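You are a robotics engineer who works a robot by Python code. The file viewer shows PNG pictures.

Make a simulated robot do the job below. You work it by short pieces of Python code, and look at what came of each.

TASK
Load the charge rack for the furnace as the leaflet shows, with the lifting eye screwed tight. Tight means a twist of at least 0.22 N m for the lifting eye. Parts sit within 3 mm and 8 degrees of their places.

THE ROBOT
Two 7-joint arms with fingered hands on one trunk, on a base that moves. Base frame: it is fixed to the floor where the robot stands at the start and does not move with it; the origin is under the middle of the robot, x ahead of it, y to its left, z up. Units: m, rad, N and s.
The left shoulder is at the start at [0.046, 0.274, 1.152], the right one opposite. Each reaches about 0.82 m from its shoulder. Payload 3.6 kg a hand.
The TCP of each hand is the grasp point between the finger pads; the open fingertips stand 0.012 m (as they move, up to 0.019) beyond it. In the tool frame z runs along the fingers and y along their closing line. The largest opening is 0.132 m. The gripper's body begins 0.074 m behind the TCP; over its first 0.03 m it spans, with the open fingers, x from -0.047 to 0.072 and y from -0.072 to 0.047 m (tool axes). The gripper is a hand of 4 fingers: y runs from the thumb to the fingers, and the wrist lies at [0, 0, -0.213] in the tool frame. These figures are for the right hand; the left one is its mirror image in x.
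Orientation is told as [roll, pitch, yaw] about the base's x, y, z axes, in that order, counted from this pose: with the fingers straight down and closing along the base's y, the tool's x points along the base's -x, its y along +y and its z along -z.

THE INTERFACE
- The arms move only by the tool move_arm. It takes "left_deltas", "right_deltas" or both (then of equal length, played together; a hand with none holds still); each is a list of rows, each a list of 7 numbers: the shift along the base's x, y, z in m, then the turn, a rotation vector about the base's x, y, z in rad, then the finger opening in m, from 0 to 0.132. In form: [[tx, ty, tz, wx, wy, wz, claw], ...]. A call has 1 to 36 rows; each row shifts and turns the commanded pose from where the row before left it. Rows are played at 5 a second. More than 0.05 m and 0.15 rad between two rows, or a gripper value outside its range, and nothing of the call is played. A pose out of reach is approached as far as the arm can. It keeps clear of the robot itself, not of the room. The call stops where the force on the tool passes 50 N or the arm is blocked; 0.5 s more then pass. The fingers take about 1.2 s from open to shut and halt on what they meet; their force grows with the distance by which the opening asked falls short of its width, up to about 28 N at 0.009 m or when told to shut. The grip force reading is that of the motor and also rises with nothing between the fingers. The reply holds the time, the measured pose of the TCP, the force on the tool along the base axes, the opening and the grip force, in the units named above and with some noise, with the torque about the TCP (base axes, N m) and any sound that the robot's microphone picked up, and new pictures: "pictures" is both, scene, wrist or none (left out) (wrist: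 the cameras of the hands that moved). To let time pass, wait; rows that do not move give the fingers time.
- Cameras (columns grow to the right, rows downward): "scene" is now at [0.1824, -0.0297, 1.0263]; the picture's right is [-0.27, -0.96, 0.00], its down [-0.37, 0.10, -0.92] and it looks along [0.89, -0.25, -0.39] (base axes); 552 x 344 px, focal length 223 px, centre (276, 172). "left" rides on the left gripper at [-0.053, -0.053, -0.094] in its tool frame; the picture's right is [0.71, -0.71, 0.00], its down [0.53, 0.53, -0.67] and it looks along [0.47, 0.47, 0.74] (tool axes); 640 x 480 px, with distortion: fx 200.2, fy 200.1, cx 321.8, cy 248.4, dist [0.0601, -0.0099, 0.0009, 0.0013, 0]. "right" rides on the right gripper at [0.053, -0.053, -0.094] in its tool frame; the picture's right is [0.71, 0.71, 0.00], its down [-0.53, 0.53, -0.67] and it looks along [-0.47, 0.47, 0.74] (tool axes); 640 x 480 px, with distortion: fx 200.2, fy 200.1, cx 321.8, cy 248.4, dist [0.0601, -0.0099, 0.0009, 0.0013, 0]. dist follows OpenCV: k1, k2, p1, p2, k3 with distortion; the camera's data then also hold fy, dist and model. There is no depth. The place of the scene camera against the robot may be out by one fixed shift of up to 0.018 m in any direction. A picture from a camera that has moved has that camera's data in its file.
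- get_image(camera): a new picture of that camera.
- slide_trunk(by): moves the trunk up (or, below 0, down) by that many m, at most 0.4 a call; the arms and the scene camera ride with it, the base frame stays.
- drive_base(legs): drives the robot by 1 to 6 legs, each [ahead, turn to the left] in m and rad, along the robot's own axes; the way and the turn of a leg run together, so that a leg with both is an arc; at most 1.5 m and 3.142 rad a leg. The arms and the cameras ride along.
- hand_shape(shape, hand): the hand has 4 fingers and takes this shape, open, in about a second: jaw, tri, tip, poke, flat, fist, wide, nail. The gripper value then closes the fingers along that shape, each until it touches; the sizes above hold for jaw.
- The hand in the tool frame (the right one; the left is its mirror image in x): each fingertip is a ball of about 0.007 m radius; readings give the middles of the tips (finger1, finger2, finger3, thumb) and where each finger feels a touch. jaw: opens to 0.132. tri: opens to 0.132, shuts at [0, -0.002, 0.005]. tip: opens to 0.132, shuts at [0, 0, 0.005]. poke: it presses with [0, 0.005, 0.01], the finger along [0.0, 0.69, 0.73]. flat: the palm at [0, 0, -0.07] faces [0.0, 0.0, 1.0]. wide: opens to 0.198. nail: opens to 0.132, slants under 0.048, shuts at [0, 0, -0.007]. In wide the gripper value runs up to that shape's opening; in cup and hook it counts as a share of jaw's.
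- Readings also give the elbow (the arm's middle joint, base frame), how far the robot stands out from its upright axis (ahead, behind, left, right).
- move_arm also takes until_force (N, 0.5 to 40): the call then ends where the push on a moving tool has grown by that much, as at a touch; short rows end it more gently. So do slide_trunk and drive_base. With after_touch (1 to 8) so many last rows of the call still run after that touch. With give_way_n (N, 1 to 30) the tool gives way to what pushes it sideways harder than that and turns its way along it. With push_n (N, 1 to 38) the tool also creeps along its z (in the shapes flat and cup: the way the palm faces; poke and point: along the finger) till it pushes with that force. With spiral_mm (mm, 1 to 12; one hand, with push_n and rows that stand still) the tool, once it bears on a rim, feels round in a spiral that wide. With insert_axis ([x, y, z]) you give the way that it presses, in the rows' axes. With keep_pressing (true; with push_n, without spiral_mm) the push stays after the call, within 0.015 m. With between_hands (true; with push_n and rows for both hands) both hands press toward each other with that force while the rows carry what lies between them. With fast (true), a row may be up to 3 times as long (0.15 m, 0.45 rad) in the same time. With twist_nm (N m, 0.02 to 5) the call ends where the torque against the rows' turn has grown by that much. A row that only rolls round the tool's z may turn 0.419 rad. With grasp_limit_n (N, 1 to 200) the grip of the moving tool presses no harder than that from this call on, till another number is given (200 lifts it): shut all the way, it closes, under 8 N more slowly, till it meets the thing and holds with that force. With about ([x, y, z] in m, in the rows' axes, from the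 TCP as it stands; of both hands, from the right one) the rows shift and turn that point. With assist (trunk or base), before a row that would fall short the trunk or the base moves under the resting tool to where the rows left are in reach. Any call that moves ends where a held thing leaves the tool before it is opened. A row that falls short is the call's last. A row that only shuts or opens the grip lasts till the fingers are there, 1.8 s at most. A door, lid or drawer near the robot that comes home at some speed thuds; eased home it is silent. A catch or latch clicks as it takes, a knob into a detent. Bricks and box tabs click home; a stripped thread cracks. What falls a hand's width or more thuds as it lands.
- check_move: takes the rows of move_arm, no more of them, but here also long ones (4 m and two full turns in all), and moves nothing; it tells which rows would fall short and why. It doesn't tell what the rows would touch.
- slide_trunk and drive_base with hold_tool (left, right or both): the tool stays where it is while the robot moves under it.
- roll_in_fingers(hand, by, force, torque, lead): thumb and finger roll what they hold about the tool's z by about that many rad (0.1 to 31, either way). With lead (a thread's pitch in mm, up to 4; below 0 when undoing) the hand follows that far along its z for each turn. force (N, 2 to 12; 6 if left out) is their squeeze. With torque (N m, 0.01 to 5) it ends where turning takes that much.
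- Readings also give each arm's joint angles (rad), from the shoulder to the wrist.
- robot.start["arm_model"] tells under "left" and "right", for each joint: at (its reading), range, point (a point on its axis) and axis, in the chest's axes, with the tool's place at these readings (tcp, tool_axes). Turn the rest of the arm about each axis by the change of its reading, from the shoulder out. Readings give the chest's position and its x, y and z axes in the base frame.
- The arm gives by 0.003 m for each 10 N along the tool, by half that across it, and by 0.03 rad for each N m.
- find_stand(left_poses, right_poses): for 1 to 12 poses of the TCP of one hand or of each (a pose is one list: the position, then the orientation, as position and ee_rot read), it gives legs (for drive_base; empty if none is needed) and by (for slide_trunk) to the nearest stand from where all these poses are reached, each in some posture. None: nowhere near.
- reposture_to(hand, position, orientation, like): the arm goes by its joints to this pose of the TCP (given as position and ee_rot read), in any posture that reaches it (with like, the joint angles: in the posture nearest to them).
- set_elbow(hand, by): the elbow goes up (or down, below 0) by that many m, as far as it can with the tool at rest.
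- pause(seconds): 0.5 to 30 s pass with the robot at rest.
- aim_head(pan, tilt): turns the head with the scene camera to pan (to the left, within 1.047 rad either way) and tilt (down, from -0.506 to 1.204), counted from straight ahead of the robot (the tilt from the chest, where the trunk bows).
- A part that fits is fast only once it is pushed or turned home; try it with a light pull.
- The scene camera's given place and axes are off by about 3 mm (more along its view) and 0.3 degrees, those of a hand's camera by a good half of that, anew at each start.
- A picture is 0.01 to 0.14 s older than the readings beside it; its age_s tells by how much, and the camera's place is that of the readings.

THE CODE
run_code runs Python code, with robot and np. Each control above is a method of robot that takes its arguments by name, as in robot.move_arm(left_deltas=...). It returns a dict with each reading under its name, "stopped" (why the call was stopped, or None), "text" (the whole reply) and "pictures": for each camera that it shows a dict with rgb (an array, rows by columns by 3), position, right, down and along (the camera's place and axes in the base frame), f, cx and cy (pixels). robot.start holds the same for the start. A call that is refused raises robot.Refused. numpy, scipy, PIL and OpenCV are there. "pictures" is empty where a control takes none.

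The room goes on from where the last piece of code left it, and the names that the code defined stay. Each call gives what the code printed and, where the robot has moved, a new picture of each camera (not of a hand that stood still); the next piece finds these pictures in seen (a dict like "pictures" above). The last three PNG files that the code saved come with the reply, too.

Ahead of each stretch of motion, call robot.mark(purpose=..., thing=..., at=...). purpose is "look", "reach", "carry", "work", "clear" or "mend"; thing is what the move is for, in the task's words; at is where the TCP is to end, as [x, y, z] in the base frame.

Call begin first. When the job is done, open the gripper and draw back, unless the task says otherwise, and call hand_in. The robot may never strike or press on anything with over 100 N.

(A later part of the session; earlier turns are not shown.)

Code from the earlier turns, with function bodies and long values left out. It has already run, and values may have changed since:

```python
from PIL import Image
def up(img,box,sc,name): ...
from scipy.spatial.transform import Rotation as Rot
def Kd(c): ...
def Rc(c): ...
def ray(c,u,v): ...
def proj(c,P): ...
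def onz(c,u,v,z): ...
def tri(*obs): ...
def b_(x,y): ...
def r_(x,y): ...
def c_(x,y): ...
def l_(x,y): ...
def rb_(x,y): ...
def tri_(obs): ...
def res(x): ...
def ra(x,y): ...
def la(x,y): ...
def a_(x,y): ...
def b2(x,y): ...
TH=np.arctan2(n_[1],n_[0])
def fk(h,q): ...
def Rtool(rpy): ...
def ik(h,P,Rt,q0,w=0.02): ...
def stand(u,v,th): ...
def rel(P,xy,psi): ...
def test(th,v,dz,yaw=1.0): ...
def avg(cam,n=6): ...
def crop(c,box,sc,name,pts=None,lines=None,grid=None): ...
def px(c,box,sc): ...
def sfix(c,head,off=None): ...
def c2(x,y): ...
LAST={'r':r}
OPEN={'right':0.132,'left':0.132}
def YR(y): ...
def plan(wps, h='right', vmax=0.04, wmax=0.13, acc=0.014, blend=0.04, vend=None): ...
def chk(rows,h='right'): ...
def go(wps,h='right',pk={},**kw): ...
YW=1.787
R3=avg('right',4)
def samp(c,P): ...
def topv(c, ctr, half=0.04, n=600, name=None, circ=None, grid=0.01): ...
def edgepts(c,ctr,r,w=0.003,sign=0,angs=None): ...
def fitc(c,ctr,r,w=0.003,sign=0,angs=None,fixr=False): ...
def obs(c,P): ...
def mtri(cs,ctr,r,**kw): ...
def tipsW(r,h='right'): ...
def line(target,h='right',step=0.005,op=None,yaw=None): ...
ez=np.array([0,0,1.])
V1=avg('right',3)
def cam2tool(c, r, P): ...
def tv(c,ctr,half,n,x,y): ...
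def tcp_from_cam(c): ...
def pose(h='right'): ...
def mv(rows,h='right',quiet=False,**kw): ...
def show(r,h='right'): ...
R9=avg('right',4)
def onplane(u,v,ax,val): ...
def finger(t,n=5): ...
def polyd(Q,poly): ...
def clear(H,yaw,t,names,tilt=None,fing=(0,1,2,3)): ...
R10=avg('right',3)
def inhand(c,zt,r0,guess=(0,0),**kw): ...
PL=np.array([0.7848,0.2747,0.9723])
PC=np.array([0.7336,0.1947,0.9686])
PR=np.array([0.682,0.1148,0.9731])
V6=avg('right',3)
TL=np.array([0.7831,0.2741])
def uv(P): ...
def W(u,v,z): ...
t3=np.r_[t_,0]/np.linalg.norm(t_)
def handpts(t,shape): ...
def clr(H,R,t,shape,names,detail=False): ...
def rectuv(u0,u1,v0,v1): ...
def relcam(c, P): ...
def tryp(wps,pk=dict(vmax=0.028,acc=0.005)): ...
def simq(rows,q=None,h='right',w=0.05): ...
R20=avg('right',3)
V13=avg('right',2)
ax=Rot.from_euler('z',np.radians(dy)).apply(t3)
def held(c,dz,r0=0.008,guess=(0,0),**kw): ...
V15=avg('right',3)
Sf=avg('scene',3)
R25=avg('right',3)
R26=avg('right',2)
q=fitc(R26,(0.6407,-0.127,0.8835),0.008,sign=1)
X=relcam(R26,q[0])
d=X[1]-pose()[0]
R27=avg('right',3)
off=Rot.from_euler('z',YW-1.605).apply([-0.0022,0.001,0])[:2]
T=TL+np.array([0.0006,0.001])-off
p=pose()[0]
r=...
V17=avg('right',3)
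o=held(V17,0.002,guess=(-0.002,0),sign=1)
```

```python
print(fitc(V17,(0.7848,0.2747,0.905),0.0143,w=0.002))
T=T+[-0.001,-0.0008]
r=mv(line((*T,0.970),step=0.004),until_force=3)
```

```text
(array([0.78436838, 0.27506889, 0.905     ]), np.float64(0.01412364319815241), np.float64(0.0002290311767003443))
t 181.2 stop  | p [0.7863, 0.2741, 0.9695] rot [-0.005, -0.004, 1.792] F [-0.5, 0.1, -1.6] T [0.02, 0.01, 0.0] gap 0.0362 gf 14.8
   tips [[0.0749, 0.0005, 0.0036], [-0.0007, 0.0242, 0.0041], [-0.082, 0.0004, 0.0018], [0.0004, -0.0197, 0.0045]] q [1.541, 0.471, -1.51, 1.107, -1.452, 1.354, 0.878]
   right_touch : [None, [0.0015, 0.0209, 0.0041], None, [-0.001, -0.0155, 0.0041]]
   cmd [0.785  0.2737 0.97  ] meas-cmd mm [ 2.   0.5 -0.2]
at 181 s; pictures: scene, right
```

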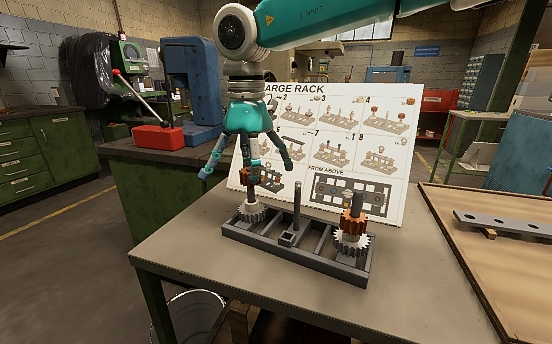

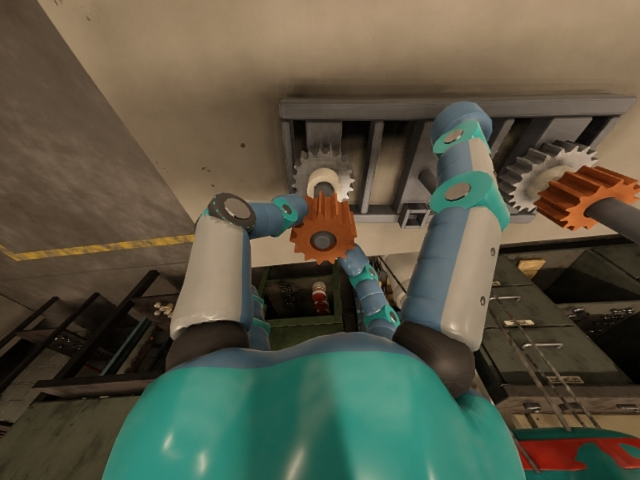

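```python
r=mv(line((*T,0.924)),until_force=3.5)
assert pose()[0][2]<0.934
robot.mark(purpose='clear',thing='second orange pinion',at=[*T,1.03])
r=mv([[0,0,0,0,0,0,0.062]],quiet=True)
V18=avg('right',3)
r=go([((*T,1.0),None,None),((T[0]-0.015,T[1]-0.015,1.04),1.85,None)],pk=dict(vmax=0.018,acc=0.006))
V19=avg('right',3)
Sf=avg('scene',3);crop(Sf,(210,160,390,295),7,'a.png')
SK=np.array([0.6995,0.2165,0.885])
Image.fromarray(np.vstack([np.hstack([topv(c,SK,half=.02,n=400) for c in (V1,V6,V13,V15)]),np.hstack([topv(c,(0.4865,-0.2512,0.916),half=.02,n=400) for c in (R9,R10,R3,R20)])])).save('b.png')
```

```text
t 183.8 stop stopped in row 10 (right hand): the force on the tool changed by as mu | p [0.7844, 0.2745, 0.9303] rot [-0.007, -0.004, 1.794] F [-0.6, 0.4, -1.4] T [0.0, -0.04, 0.05] gap 0.0361 gf 15.1
   tips [[0.0749, 0.0005, 0.0036], [-0.0007, 0.0242, 0.0041], [-0.0826, 0.0002, 0.0011], [0.0004, -0.0197, 0.0045]] q [1.484, 0.429, -1.534, 1.059, -1.485, 1.299, 0.864]
   right_touch : [None, [0.0006, 0.0205, 0.0037], None, [-0.0011, -0.0155, 0.0042]]
   cmd [0.785  0.2737 0.9304] meas-cmd mm [0.8 0.9 0. ]
t 187.6 stop  | p [0.7692, 0.2595, 1.0394] rot [0.002, -0.002, 1.857] F [-0.3, 0.4, 0.7] T [0.0, -0.03, 0.0] gap 0.0609 gf 0.2
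   tips [[0.0957, 0.0, -0.0086], [-0.0004, 0.0375, 0.005], [-0.0956, 0.0004, -0.0083], [0.0006, -0.038, 0.0063]] q [1.63, 0.59, -1.457, 1.258, -1.395, 1.457, 0.871]
   cmd [0.77   0.2587 1.04  ] meas-cmd mm [ 1.3  0.5 -0.7]
at 188 s; pictures: scene, right, a.png, b.png
```

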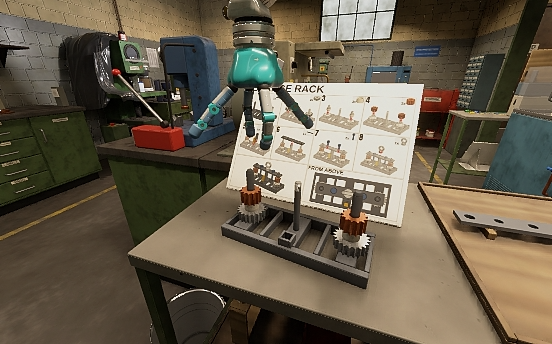

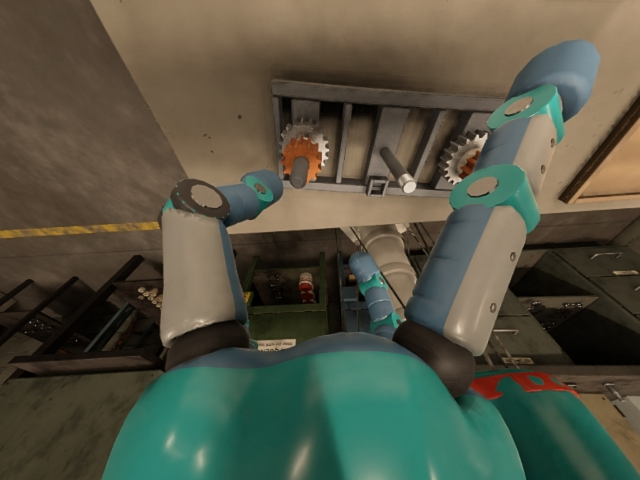

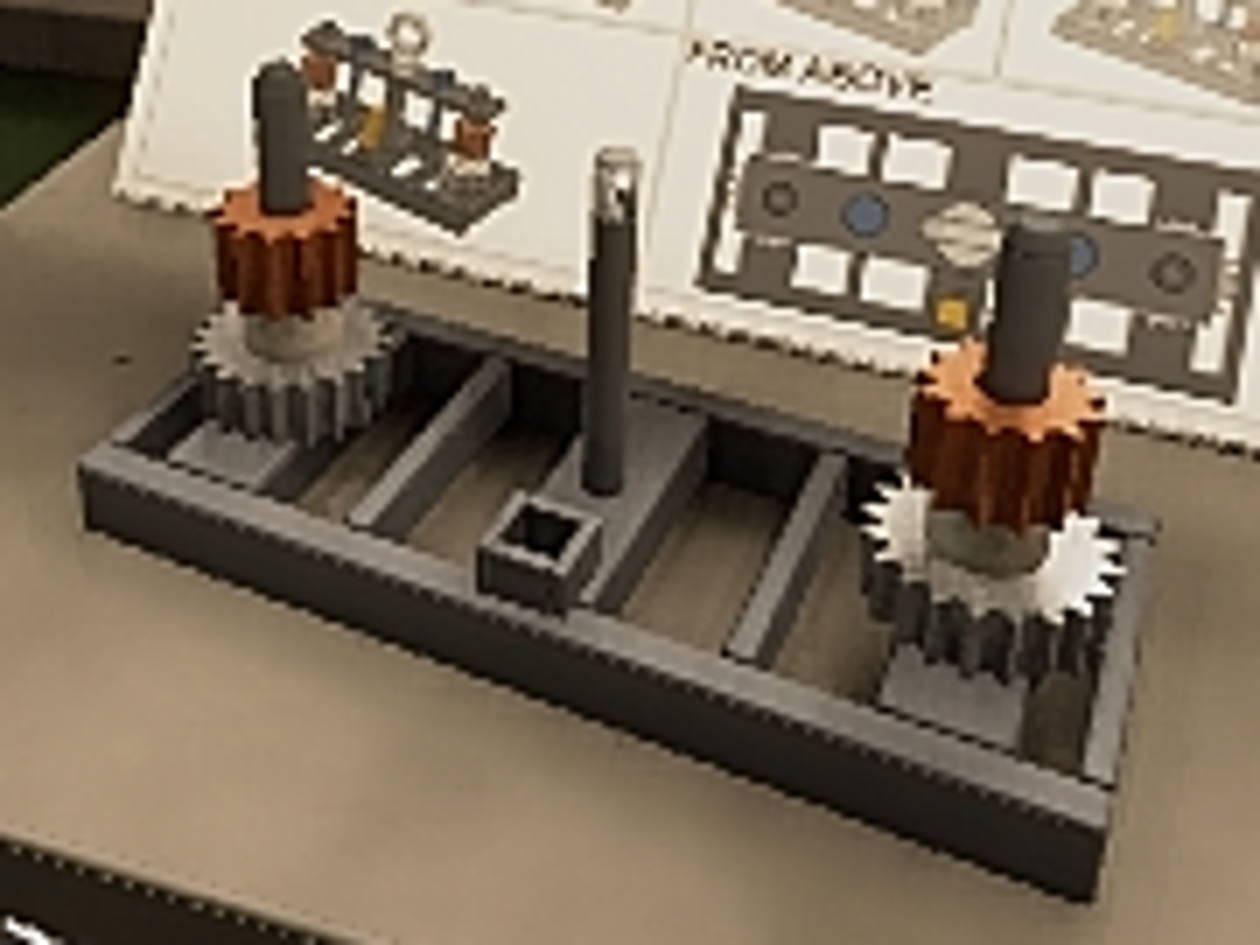

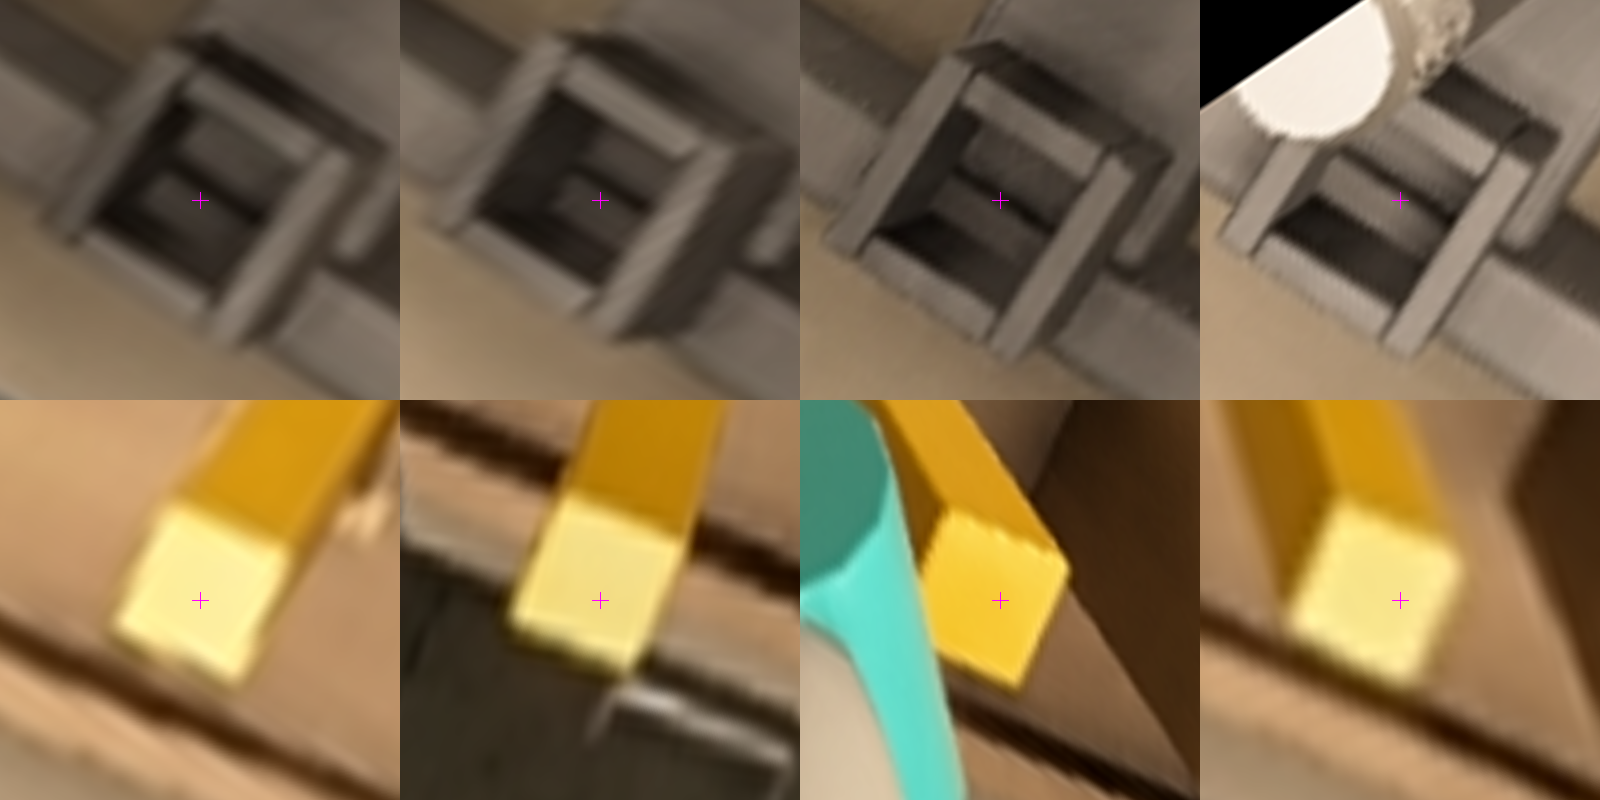

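```python
YP=np.array([0.4872,-0.2512,0.908])
Rg=Rot.from_rotvec(t3*np.radians(10))*Rot.from_euler('z',TH+np.pi+np.radians(0.5));az=Rg.apply([0,0,-1]);H=YP-0.005*az
print(clr(H,Rg,0.023,'tip',['stand','pin2','wallF','pin1']))
wps=[((0.67,0.07,1.05),2.2,0.04),((0.55,-0.2,1.02),Rg,0.034),(H+0.08*ez,Rg,0.034),(H+0.04*ez,Rg,0.034)]
pk=dict(vmax=0.032,acc=0.005)
print(tryp(wps+[(H,Rg,0.034)],pk))
for o in simq(plan(wps+[(H,Rg,0.034)],**pk))[::5]:print(o)
robot.mark(purpose='reach',thing='yellow test bar',at=H.round(4).tolist())
r=go(wps,pk=pk)
R28=avg('right',3)
topv(R28,(0.4865,-0.2512,0.916),half=.02,n=600,name='a.png')
```

```text
{'stand': 0.0054, 'pin2': 0.0476, 'wallF': 0.0563, 'pin1': 0.0829, 'floor': 0.0376}
every row is in reach
(array([ 1.63,  0.61, -1.46,  1.29, -1.4 ,  1.46,  0.88]), np.float64(0.0), array([0.63, 0.  , 1.28]))
(array([ 1.58,  0.93, -1.45,  1.72, -1.41,  1.43,  0.82]), np.float64(0.0), array([ 0.61, -0.1 ,  1.29]))
(array([ 1.48,  1.43, -1.43,  2.14, -1.4 ,  1.37,  0.46]), np.float64(0.0), array([ 0.52, -0.22,  1.31]))
(array([ 1.33,  1.91, -1.51,  2.21, -1.3 ,  1.29, -0.29]), np.float64(0.0), array([ 0.39, -0.29,  1.33]))
(array([ 1.21,  2.23, -1.71,  2.14, -1.28,  1.18, -0.95]), np.float64(0.0), array([ 0.29, -0.29,  1.35]))
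(array([ 1.11,  2.1 , -1.92,  2.08, -1.37,  0.89, -0.97]), np.float64(0.0), array([ 0.32, -0.29,  1.34]))
t 193.0 stop  | p [0.4871, -0.2522, 0.9524] rot [-0.009, -0.18, 2.727] F [0.8, 0.0, 0.0] T [0.0, -0.02, 0.03] gap 0.0347 gf 0.0
   tips [[0.0964, -0.0003, -0.0096], [-0.0002, 0.0249, 0.0048], [-0.0925, -0.0005, -0.007], [0.0001, -0.0231, 0.0046]] q [1.108, 2.185, -1.82, 2.107, -1.314, 0.991, -1.011]
   cmd [ 0.488  -0.2516  0.9529] meas-cmd mm [ 0.6 -0.3 -0.2]
at 193 s; pictures: scene, right, a.png
```

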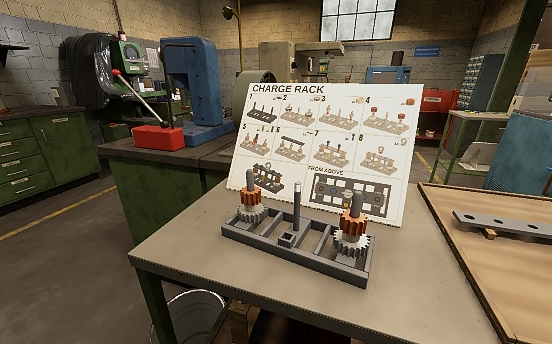

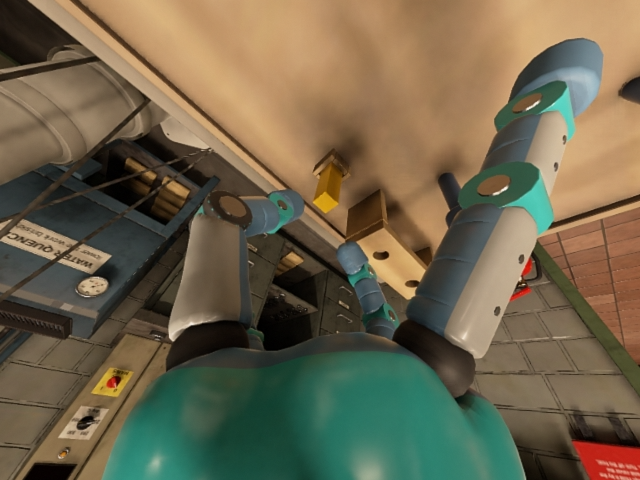

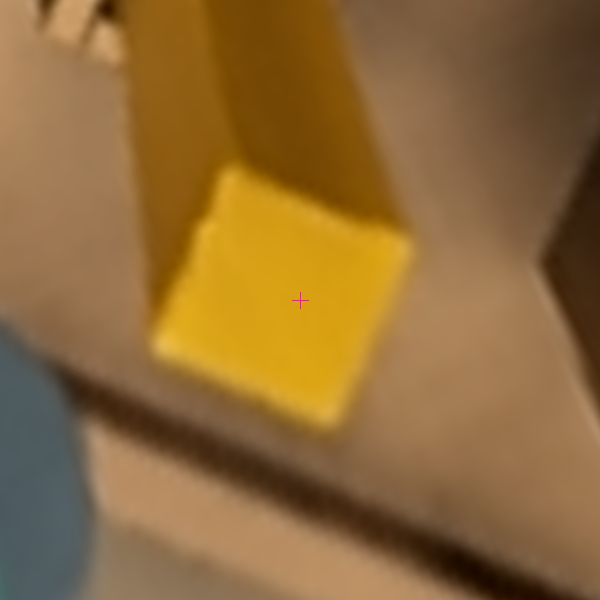

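```python
X=relcam(R28,(0.4867,-0.2500,0.916));print(X)
YP=np.array([X[1][0],X[1][1],0.908]);H=YP-0.005*az
r=mv(line(H,step=0.004),until_force=2)
assert r['stopped'] is None
R29=avg('right',3)
r=mv([[0,0,0,0,0,0,0.0]],grasp_limit_n=15)
R30=avg('right',3)
Image.fromarray(np.hstack([topv(c,(0.4867,-0.25,0.916),half=.025,n=600) for c in(R29,R30)])).save('a.png')
print(tcp_from_cam(R29)[0],tcp_from_cam(R30)[0])
```

```text
(array([0.0042, 0.0003, 0.037 ]), array([ 0.4858, -0.2508,  0.9157]))
t 195.7 stop  | p [0.4875, -0.2522, 0.9129] rot [-0.009, -0.18, 2.727] F [-0.3, 0.3, -0.9] T [0.01, 0.01, 0.0] gap 0.0347 gf 0.0
   tips [[0.0964, -0.0003, -0.0096], [-0.0002, 0.0249, 0.0048], [-0.0925, -0.0005, -0.007], [0.0001, -0.0231, 0.0046]] q [1.051, 2.086, -1.887, 2.068, -1.353, 0.857, -0.984]
   cmd [ 0.4866 -0.2512  0.9129] meas-cmd mm [ 1.9 -0.2 -0.4]
t 197.6 stop  | p [0.4871, -0.252, 0.913] rot [-0.01, -0.179, 2.726] F [-0.05, 0.02, 0.32] T [0.01, 0.02, 0.0] gap 0.0119 gf 14.9
   tips [[0.0864, 0.0001, -0.0019], [-0.0004, 0.0115, 0.0043], [-0.0832, -0.0002, 0.0006], [-0.0004, -0.0102, 0.0039]] q [1.051, 2.087, -1.887, 2.072, -1.354, 0.855, -0.983]
   right_touch : [None, [0.0003, 0.0084, 0.0056], None, [0.0002, -0.0058, 0.0042]]
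   cmd [ 0.4866 -0.2512  0.9129] meas-cmd mm [ 1.5 -0.1 -0.3]
[ 0.48948746 -0.25055539  0.91213386] [ 0.48911604 -0.25041998  0.91219666]
at 198 s; pictures: scene, right, a.png
```

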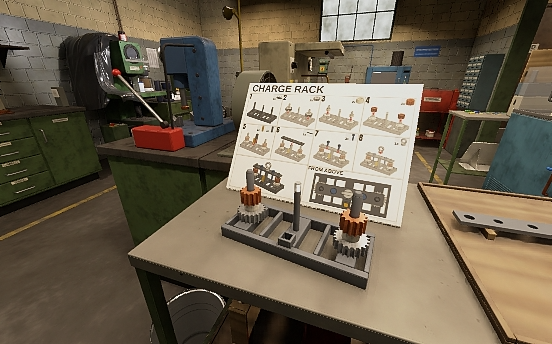

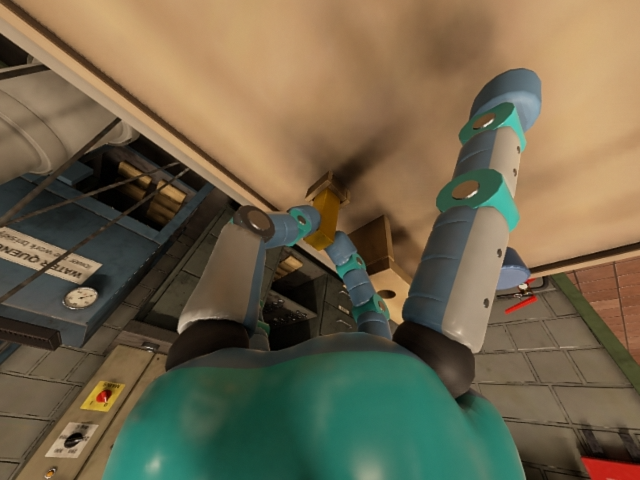

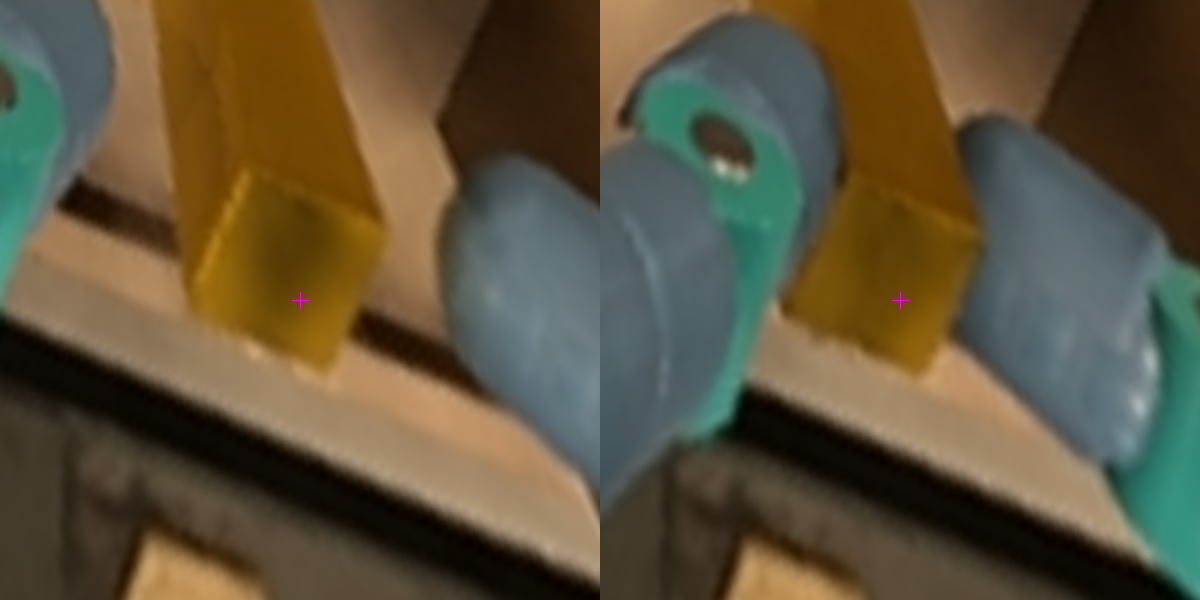

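```python
ang_r=np.arctan2(*(PL-PR)[[1,0]])-np.pi/2;print(np.degrees(ang_r))
ev=(PL-PR)*[1,1,0];ev/=np.linalg.norm(ev);eu=np.array([ev[1],-ev[0],0])
Rp=Rot.from_euler('z',ang_r-np.radians(-24.3))*Rg
T=np.array([0.6990,0.2172])+[0.001,-0.0005]
robot.mark(purpose='carry',thing='yellow test bar',at=[*T.round(4),0.927])
p=pose()[0]
r=go([(p+0.03*ez,None,None)],pk=dict(vmax=0.006,acc=0.003),quiet=True)
r=go([(p+0.08*ez,None,None),((0.56,-0.12,1.04),None,None),((0.64,0.13,1.06),Rp,None),((*T,1.05),Rp,None),((*T,1.0),Rp,None)],pk=dict(vmax=0.03,acc=0.005))
V20=avg('right',3)
r=mv(line((*T,0.953),step=0.005),until_force=2)
V21=avg('right',4);Si=avg('scene',4)
crop(V21,(280,130,380,260),10,'a.png');crop(Si,(255,150,325,260),10,'b.png')
```

```text
-32.73703725192598
t 204.8 stop  | p [0.7002, 0.216, 1.0007] rot [-0.007, -0.172, 2.582] F [0.4, 0.6, -2.0] T [0.02, -0.03, -0.02] gap 0.0118 gf 14.5
   tips [[0.0748, -0.0008, 0.0042], [-0.0004, 0.0112, 0.005], [-0.0804, 0.0003, 0.0026], [-0.0004, -0.0102, 0.0039]] q [1.503, 0.808, -1.449, 1.621, -1.332, 1.339, 0.239]
   right_touch : [None, [0.0002, 0.0075, 0.005], None, [0.0001, -0.0068, 0.004]]
   cmd [0.7    0.2167 1.    ] meas-cmd mm [ 0.9 -0.2  0.5]
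t 207.2 stop  | p [0.6999, 0.2165, 0.9543] rot [-0.004, -0.175, 2.582] F [-0.2, 0.2, -0.9] T [-0.04, 0.0, 0.02] gap 0.0118 gf 14.5
   tips [[0.0748, -0.0008, 0.0042], [-0.0002, 0.0112, 0.0043], [-0.0817, 0.0001, 0.0019], [-0.0004, -0.0102, 0.0039]] q [1.433, 0.768, -1.485, 1.593, -1.396, 1.274, 0.23]
   right_touch : [None, [0.0003, 0.0078, 0.0049], None, [0.0, -0.0066, 0.0037]]
   cmd [0.7    0.2167 0.953 ] meas-cmd mm [1.  0.2 1.2]
at 207 s; pictures: scene, right, a.png, b.png
```

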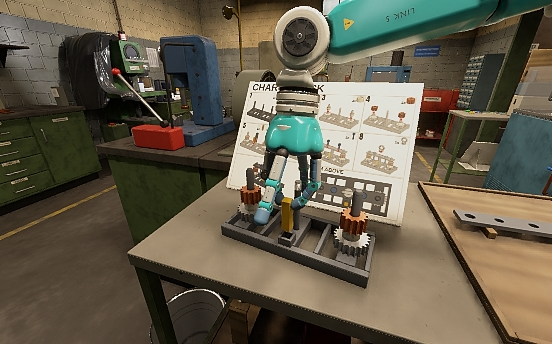

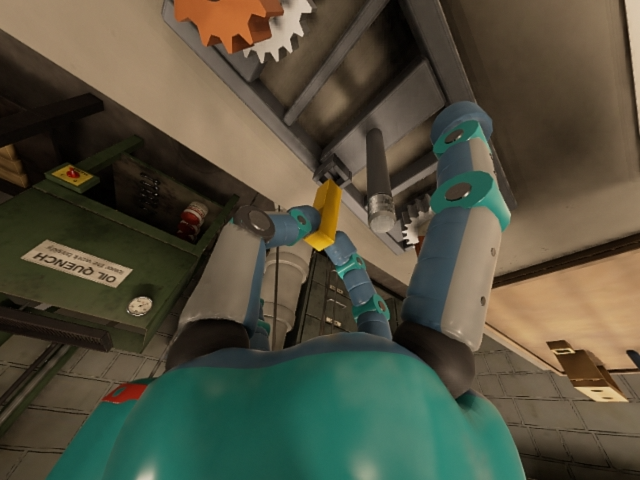

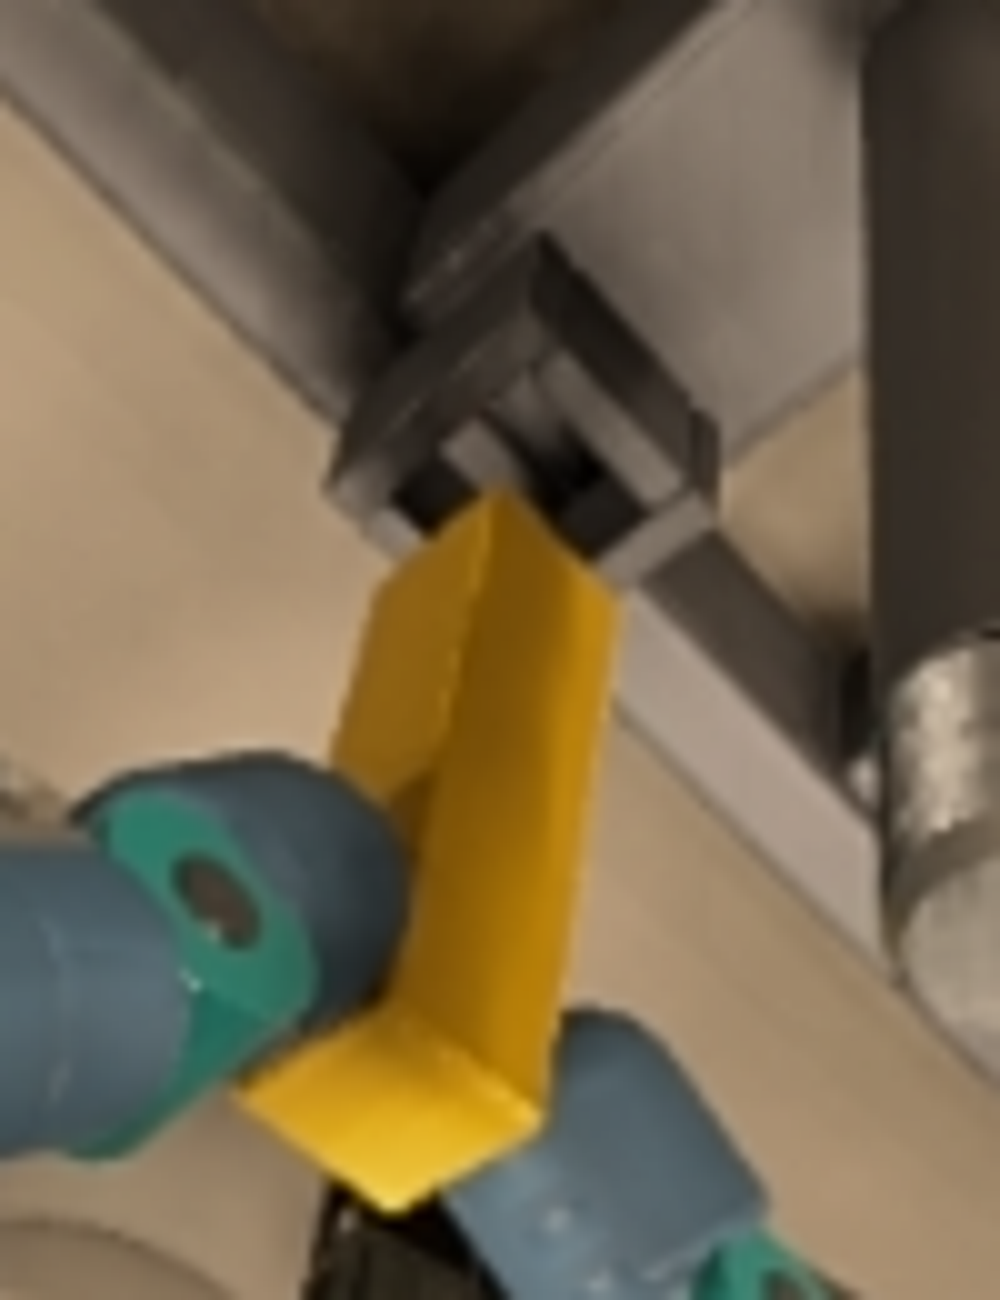

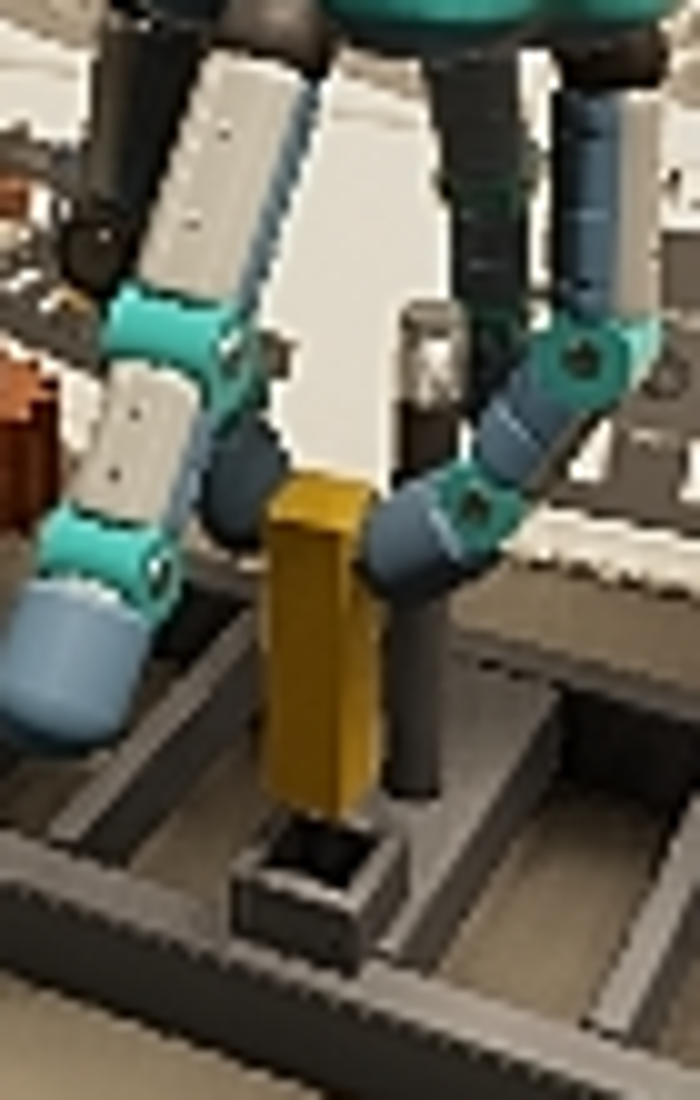

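```python
A=px(V21,(280,130),10)
p,Rt=tcp_from_cam(V21);print(p)
zb=p[2]-0.0537
def ruv(P): d=np.array(P)-PC;return np.array([d@eu,d@ev,P[2]]).round(4)
for nme,o,z in[('cb left',A(377,592),zb),('cb near',A(503,485),zb),('cb right',A(620,598),zb),('ct left',A(235,1095),zb+0.0575),('ct right',A(543,1115),zb+.0575),('ct far',A(395,1215),zb+.0575),('s in left',A(388,500),0.885),('s in right',A(652,508),.885),('s out left',A(327,492),.885),('s out right',A(722,520),.885),('s foot near',A(543,232),.8725)]:
    print(nme,ruv(onz(*o,z)))
def sq(c,h,z): return [PC*[1,1,0]+[0,0,z]+(c[0]+a*h)*eu+(c[1]+b*h)*ev for a,b in[(1,1),(1,-1),(-1,-1),(-1,1),(1,1)]]
Image.fromarray(np.hstack([topv(V21,(0.6995,0.2172,z),half=.02,n=600) for z in (0.885,zb)]+[topv(V20,(0.6995,0.2172,.885),half=.02,n=600)])).save('a.png')
print(tcp_from_cam(V20)[0])
```

```text
[0.70212334 0.21731631 0.9540651 ]
cb left [-0.0477  0.0077  0.9004]
cb near [-0.0341  0.0078  0.9004]
cb right [-0.0337 -0.0049  0.9004]
ct left [-0.0459  0.0098  0.9579]
ct right [-0.0326 -0.0025  0.9579]
ct far [-0.046  -0.0036  0.9579]
s in left [-0.0494  0.0078  0.885 ]
s in right [-0.0333 -0.007   0.885 ]
s out left [-0.0528  0.0117  0.885 ]
s out right [-0.0297 -0.0116  0.885 ]
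s foot near [-0.0297  0.012   0.8725]
[0.70164535 0.21697844 1.00033406]
at 207 s; pictures: a.png
```

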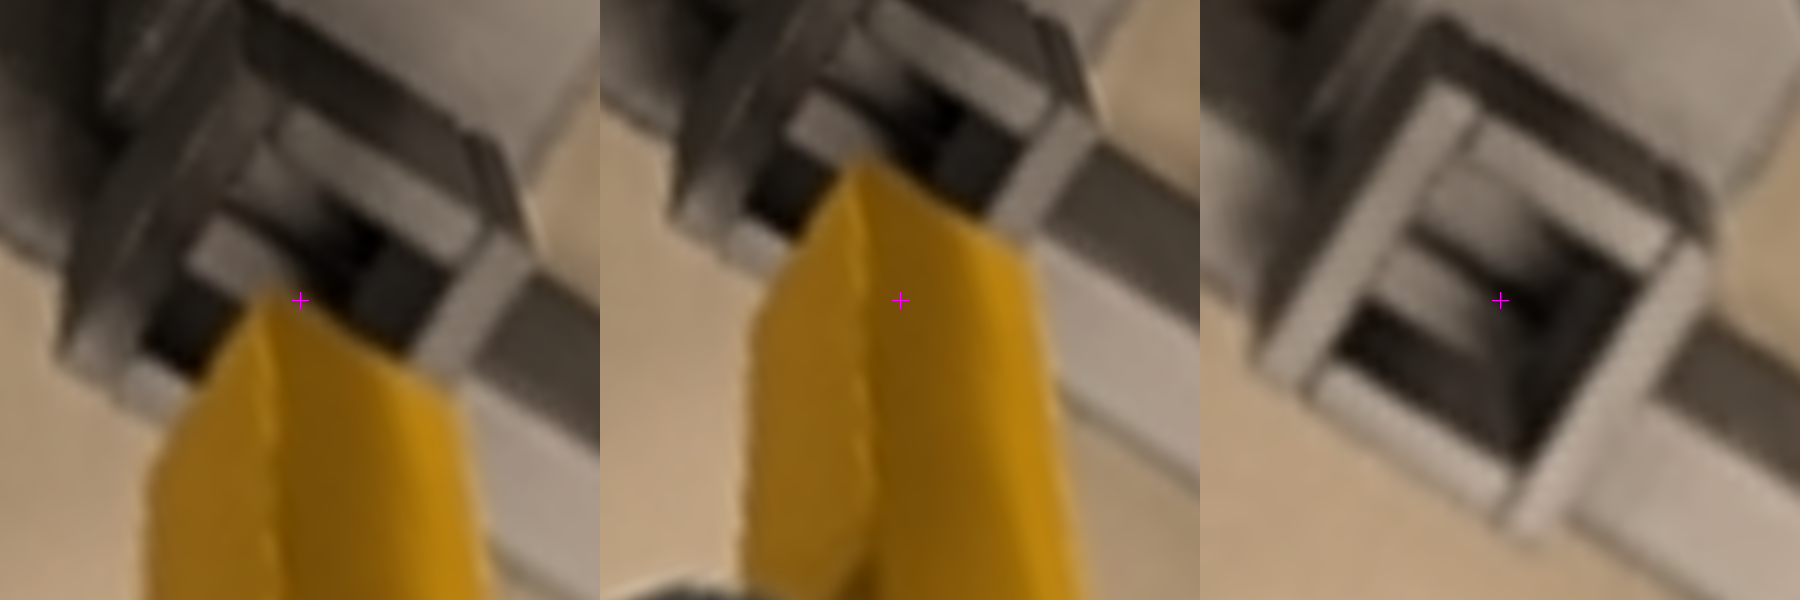

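```python
Sif=sfix(Si,0.177);Bq=px(Sif,(255,150),10)
o={}
for nme,a,b in[('cb L',A(377,592),Bq(267,793)),('cb R',A(620,598),Bq(382,778)),('ct L',A(235,1095),Bq(268,515)),('ct R',A(543,1115),Bq(380,485)),('ct F',A(395,1215),Bq(347,527)),('so L',A(327,492),Bq(232,875)),('so R',A(722,520),Bq(408,838)),('si L',A(388,500),Bq(260,862)),('si R',A(652,508),Bq(377,838))]:
    P,e=tri(a,b);o[nme]=ruv(P);print(nme,o[nme],e)
for k in('cb','ct','so','si'):print(k,(o[k+' L']+o[k+' R'])/2)
```

```text
cb L [-0.0489  0.0054  0.8972] [[1.5, 0.6], [-0.8, 0.0]]
cb R [-0.0352 -0.0085  0.8955] [[1.7, 0.8], [-0.9, 0.1]]
ct L [-0.0525  0.0042  0.9502] [[2.0, 0.7], [-0.9, 0.1]]
ct R [-0.0378 -0.0082  0.951 ] [[1.1, 0.5], [-0.5, 0.1]]
ct F [-0.0518 -0.0091  0.9513] [[1.0, 0.4], [-0.5, 0.1]]
so L [-0.0534  0.0097  0.8827] [[1.7, 0.6], [-1.0, 0.0]]
so R [-0.0307 -0.0129  0.8822] [[0.2, 0.1], [-0.1, 0.0]]
si L [-0.0495  0.0062  0.8837] [[1.4, 0.6], [-0.8, 0.0]]
si R [-0.034  -0.0084  0.8828] [[0.6, 0.3], [-0.3, 0.1]]
cb [-0.04205 -0.00155  0.89635]
ct [-0.04515 -0.002    0.9506 ]
so [-0.04205 -0.0016   0.88245]
si [-0.04175 -0.0011   0.88325]
at 207 s; pictures: none, as the robot has not moved
```

```python
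T=T+(-0.0002*eu-0.0004*ev)[:2]
r=mv(line((*T,0.924),step=0.003),until_force=2.5)
V22=avg('right',3);Sj=avg('scene',3)
Image.fromarray(np.hstack([crop(V22,(280,130,380,260),7,None),crop(Sj,(255,165,325,256),10,None)])).save('a.png')
```

```text
t 209.8 stop stopped in row 10 (right hand): the force on the tool changed by as mu | p [0.699, 0.2166, 0.9281] rot [-0.006, -0.172, 2.58] F [1.1, -0.2, -0.2] T [0.04, 0.0, 0.01] gap 0.0116 gf 14.7
   tips [[0.0748, -0.0008, 0.0042], [0.0003, 0.0125, 0.0056], [-0.0837, 0.0001, 0.0007], [-0.0004, -0.0102, 0.0039]] q [1.393, 0.744, -1.504, 1.571, -1.433, 1.237, 0.222]
   right_touch : [None, [0.0001, 0.0077, 0.0042], None, [0.0004, -0.0056, 0.0032]]
   cmd [0.6997 0.2165 0.9278] meas-cmd mm [ 0.1 -0.  -0. ]
at 210 s; pictures: scene, right, a.png
```

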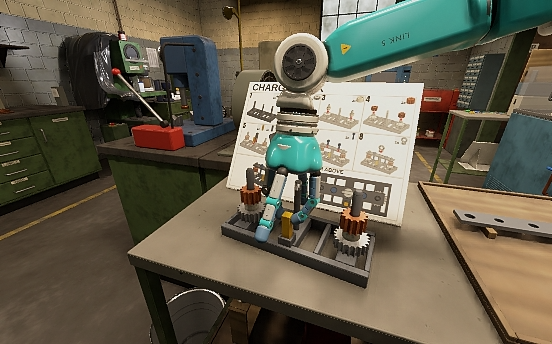

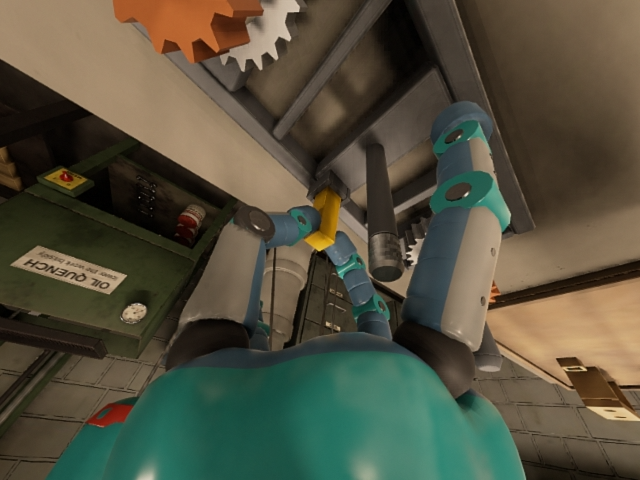

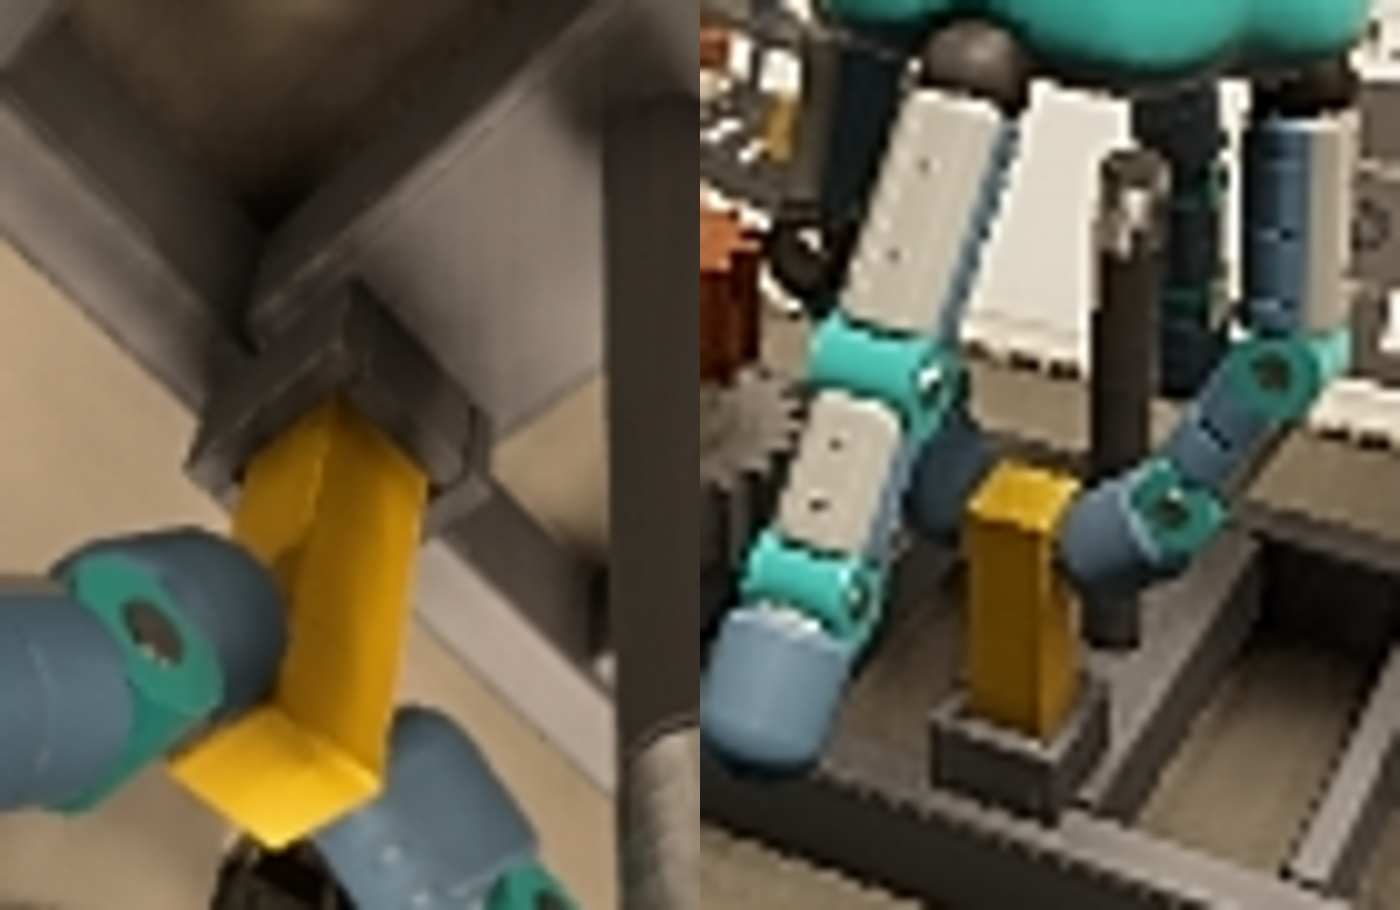

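```python
robot.mark(purpose='clear',thing='yellow test bar',at=[*T.round(4),1.03])
r=mv([[0,0,0,0,0,0,0.036]],quiet=True)
r=go([((*T,0.99),None,None),((T[0]-0.01,T[1]-0.015,1.04),Rot.from_rotvec(t3*np.radians(5))*Rot.from_euler('z',2.4),None)],pk=dict(vmax=0.012,acc=0.004))
Sf=avg('scene',3);crop(Sf,(210,160,390,295),7,'a.png')
robot.mark(purpose='reach',thing='tube',at=[0.607,-0.447,0.932])
r=robot.hand_shape(shape='jaw',hand='right');LAST['r']=r;OPEN['right']=0.132
wps=[((0.65,0.0,1.06),2.0,0.08),((0.615,-0.38,1.05),YW,0.046),((0.607,-0.447,1.015),YW,0.046),((0.607,-0.447,0.98),YW,0.046)]
pk=dict(vmax=0.035,acc=0.005)
print(tryp(wps+[((0.607,-0.447,0.93),YW,0.046)],pk))
for o in simq(plan(wps,**pk))[::5]:print(o)
r=go(wps,pk=pk)
R31=avg('right',3)
topv(R31,(0.607,-0.447,0.935),half=.025,n=600,name='b.png',circ=[.007,.012])
```

```text
t 214.2 stop  | p [0.6906, 0.201, 1.0386] rot [0.024, -0.083, 2.401] F [-0.4, 0.3, -0.7] T [0.02, 0.01, 0.02] gap 0.0374 gf 0.1
   tips [[0.0957, 0.0002, -0.0088], [0.0004, 0.0237, 0.0048], [-0.0962, 0.0009, -0.0093], [-0.0002, -0.0248, 0.004]] q [1.585, 0.871, -1.442, 1.737, -1.344, 1.403, 0.504]
   cmd [0.6896 0.2015 1.04  ] meas-cmd mm [ 2.2  0.1 -1.2]
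every row is in reach
(array([ 1.58,  0.88, -1.44,  1.75, -1.34,  1.4 ,  0.52]), np.float64(0.0), array([ 0.61, -0.08,  1.29]))
(array([ 1.56,  1.2 , -1.46,  2.01, -1.37,  1.39,  0.65]), np.float64(0.0), array([ 0.57, -0.17,  1.31]))
(array([ 1.47,  1.73, -1.5 ,  2.15, -1.37,  1.36,  0.49]), np.float64(0.0), array([ 0.44, -0.27,  1.33]))
(array([ 1.38,  2.03, -1.6 ,  1.89, -1.31,  1.3 , -0.02]), np.float64(0.0), array([ 0.35, -0.29,  1.34]))
(array([ 1.29,  2.  , -1.77,  1.33, -1.11,  1.24, -0.55]), np.float64(0.0), array([ 0.36, -0.3 ,  1.33]))
(array([ 1.17,  1.87, -1.89,  1.15, -0.93,  1.09, -0.74]), np.float64(0.0), array([ 0.39, -0.29,  1.31]))
t 220.7 stop  | p [0.6074, -0.4489, 0.9786] rot [-0.002, 0.0, 1.795] F [1.2, -0.1, 0.3] T [-0.01, -0.03, 0.0] gap 0.0451 gf 0.1
   tips [[0.0299, -0.0005, 0.0053], [-0.0006, 0.0303, 0.0048], [-0.0298, -0.0001, 0.0067], [0.0001, -0.0306, 0.0057]] q [1.14, 1.874, -1.864, 1.14, -0.922, 1.094, -0.756]
   cmd [ 0.607 -0.447  0.98 ] meas-cmd mm [ 0.7 -1.2 -1. ]
at 221 s; pictures: scene, right, a.png, b.png
```

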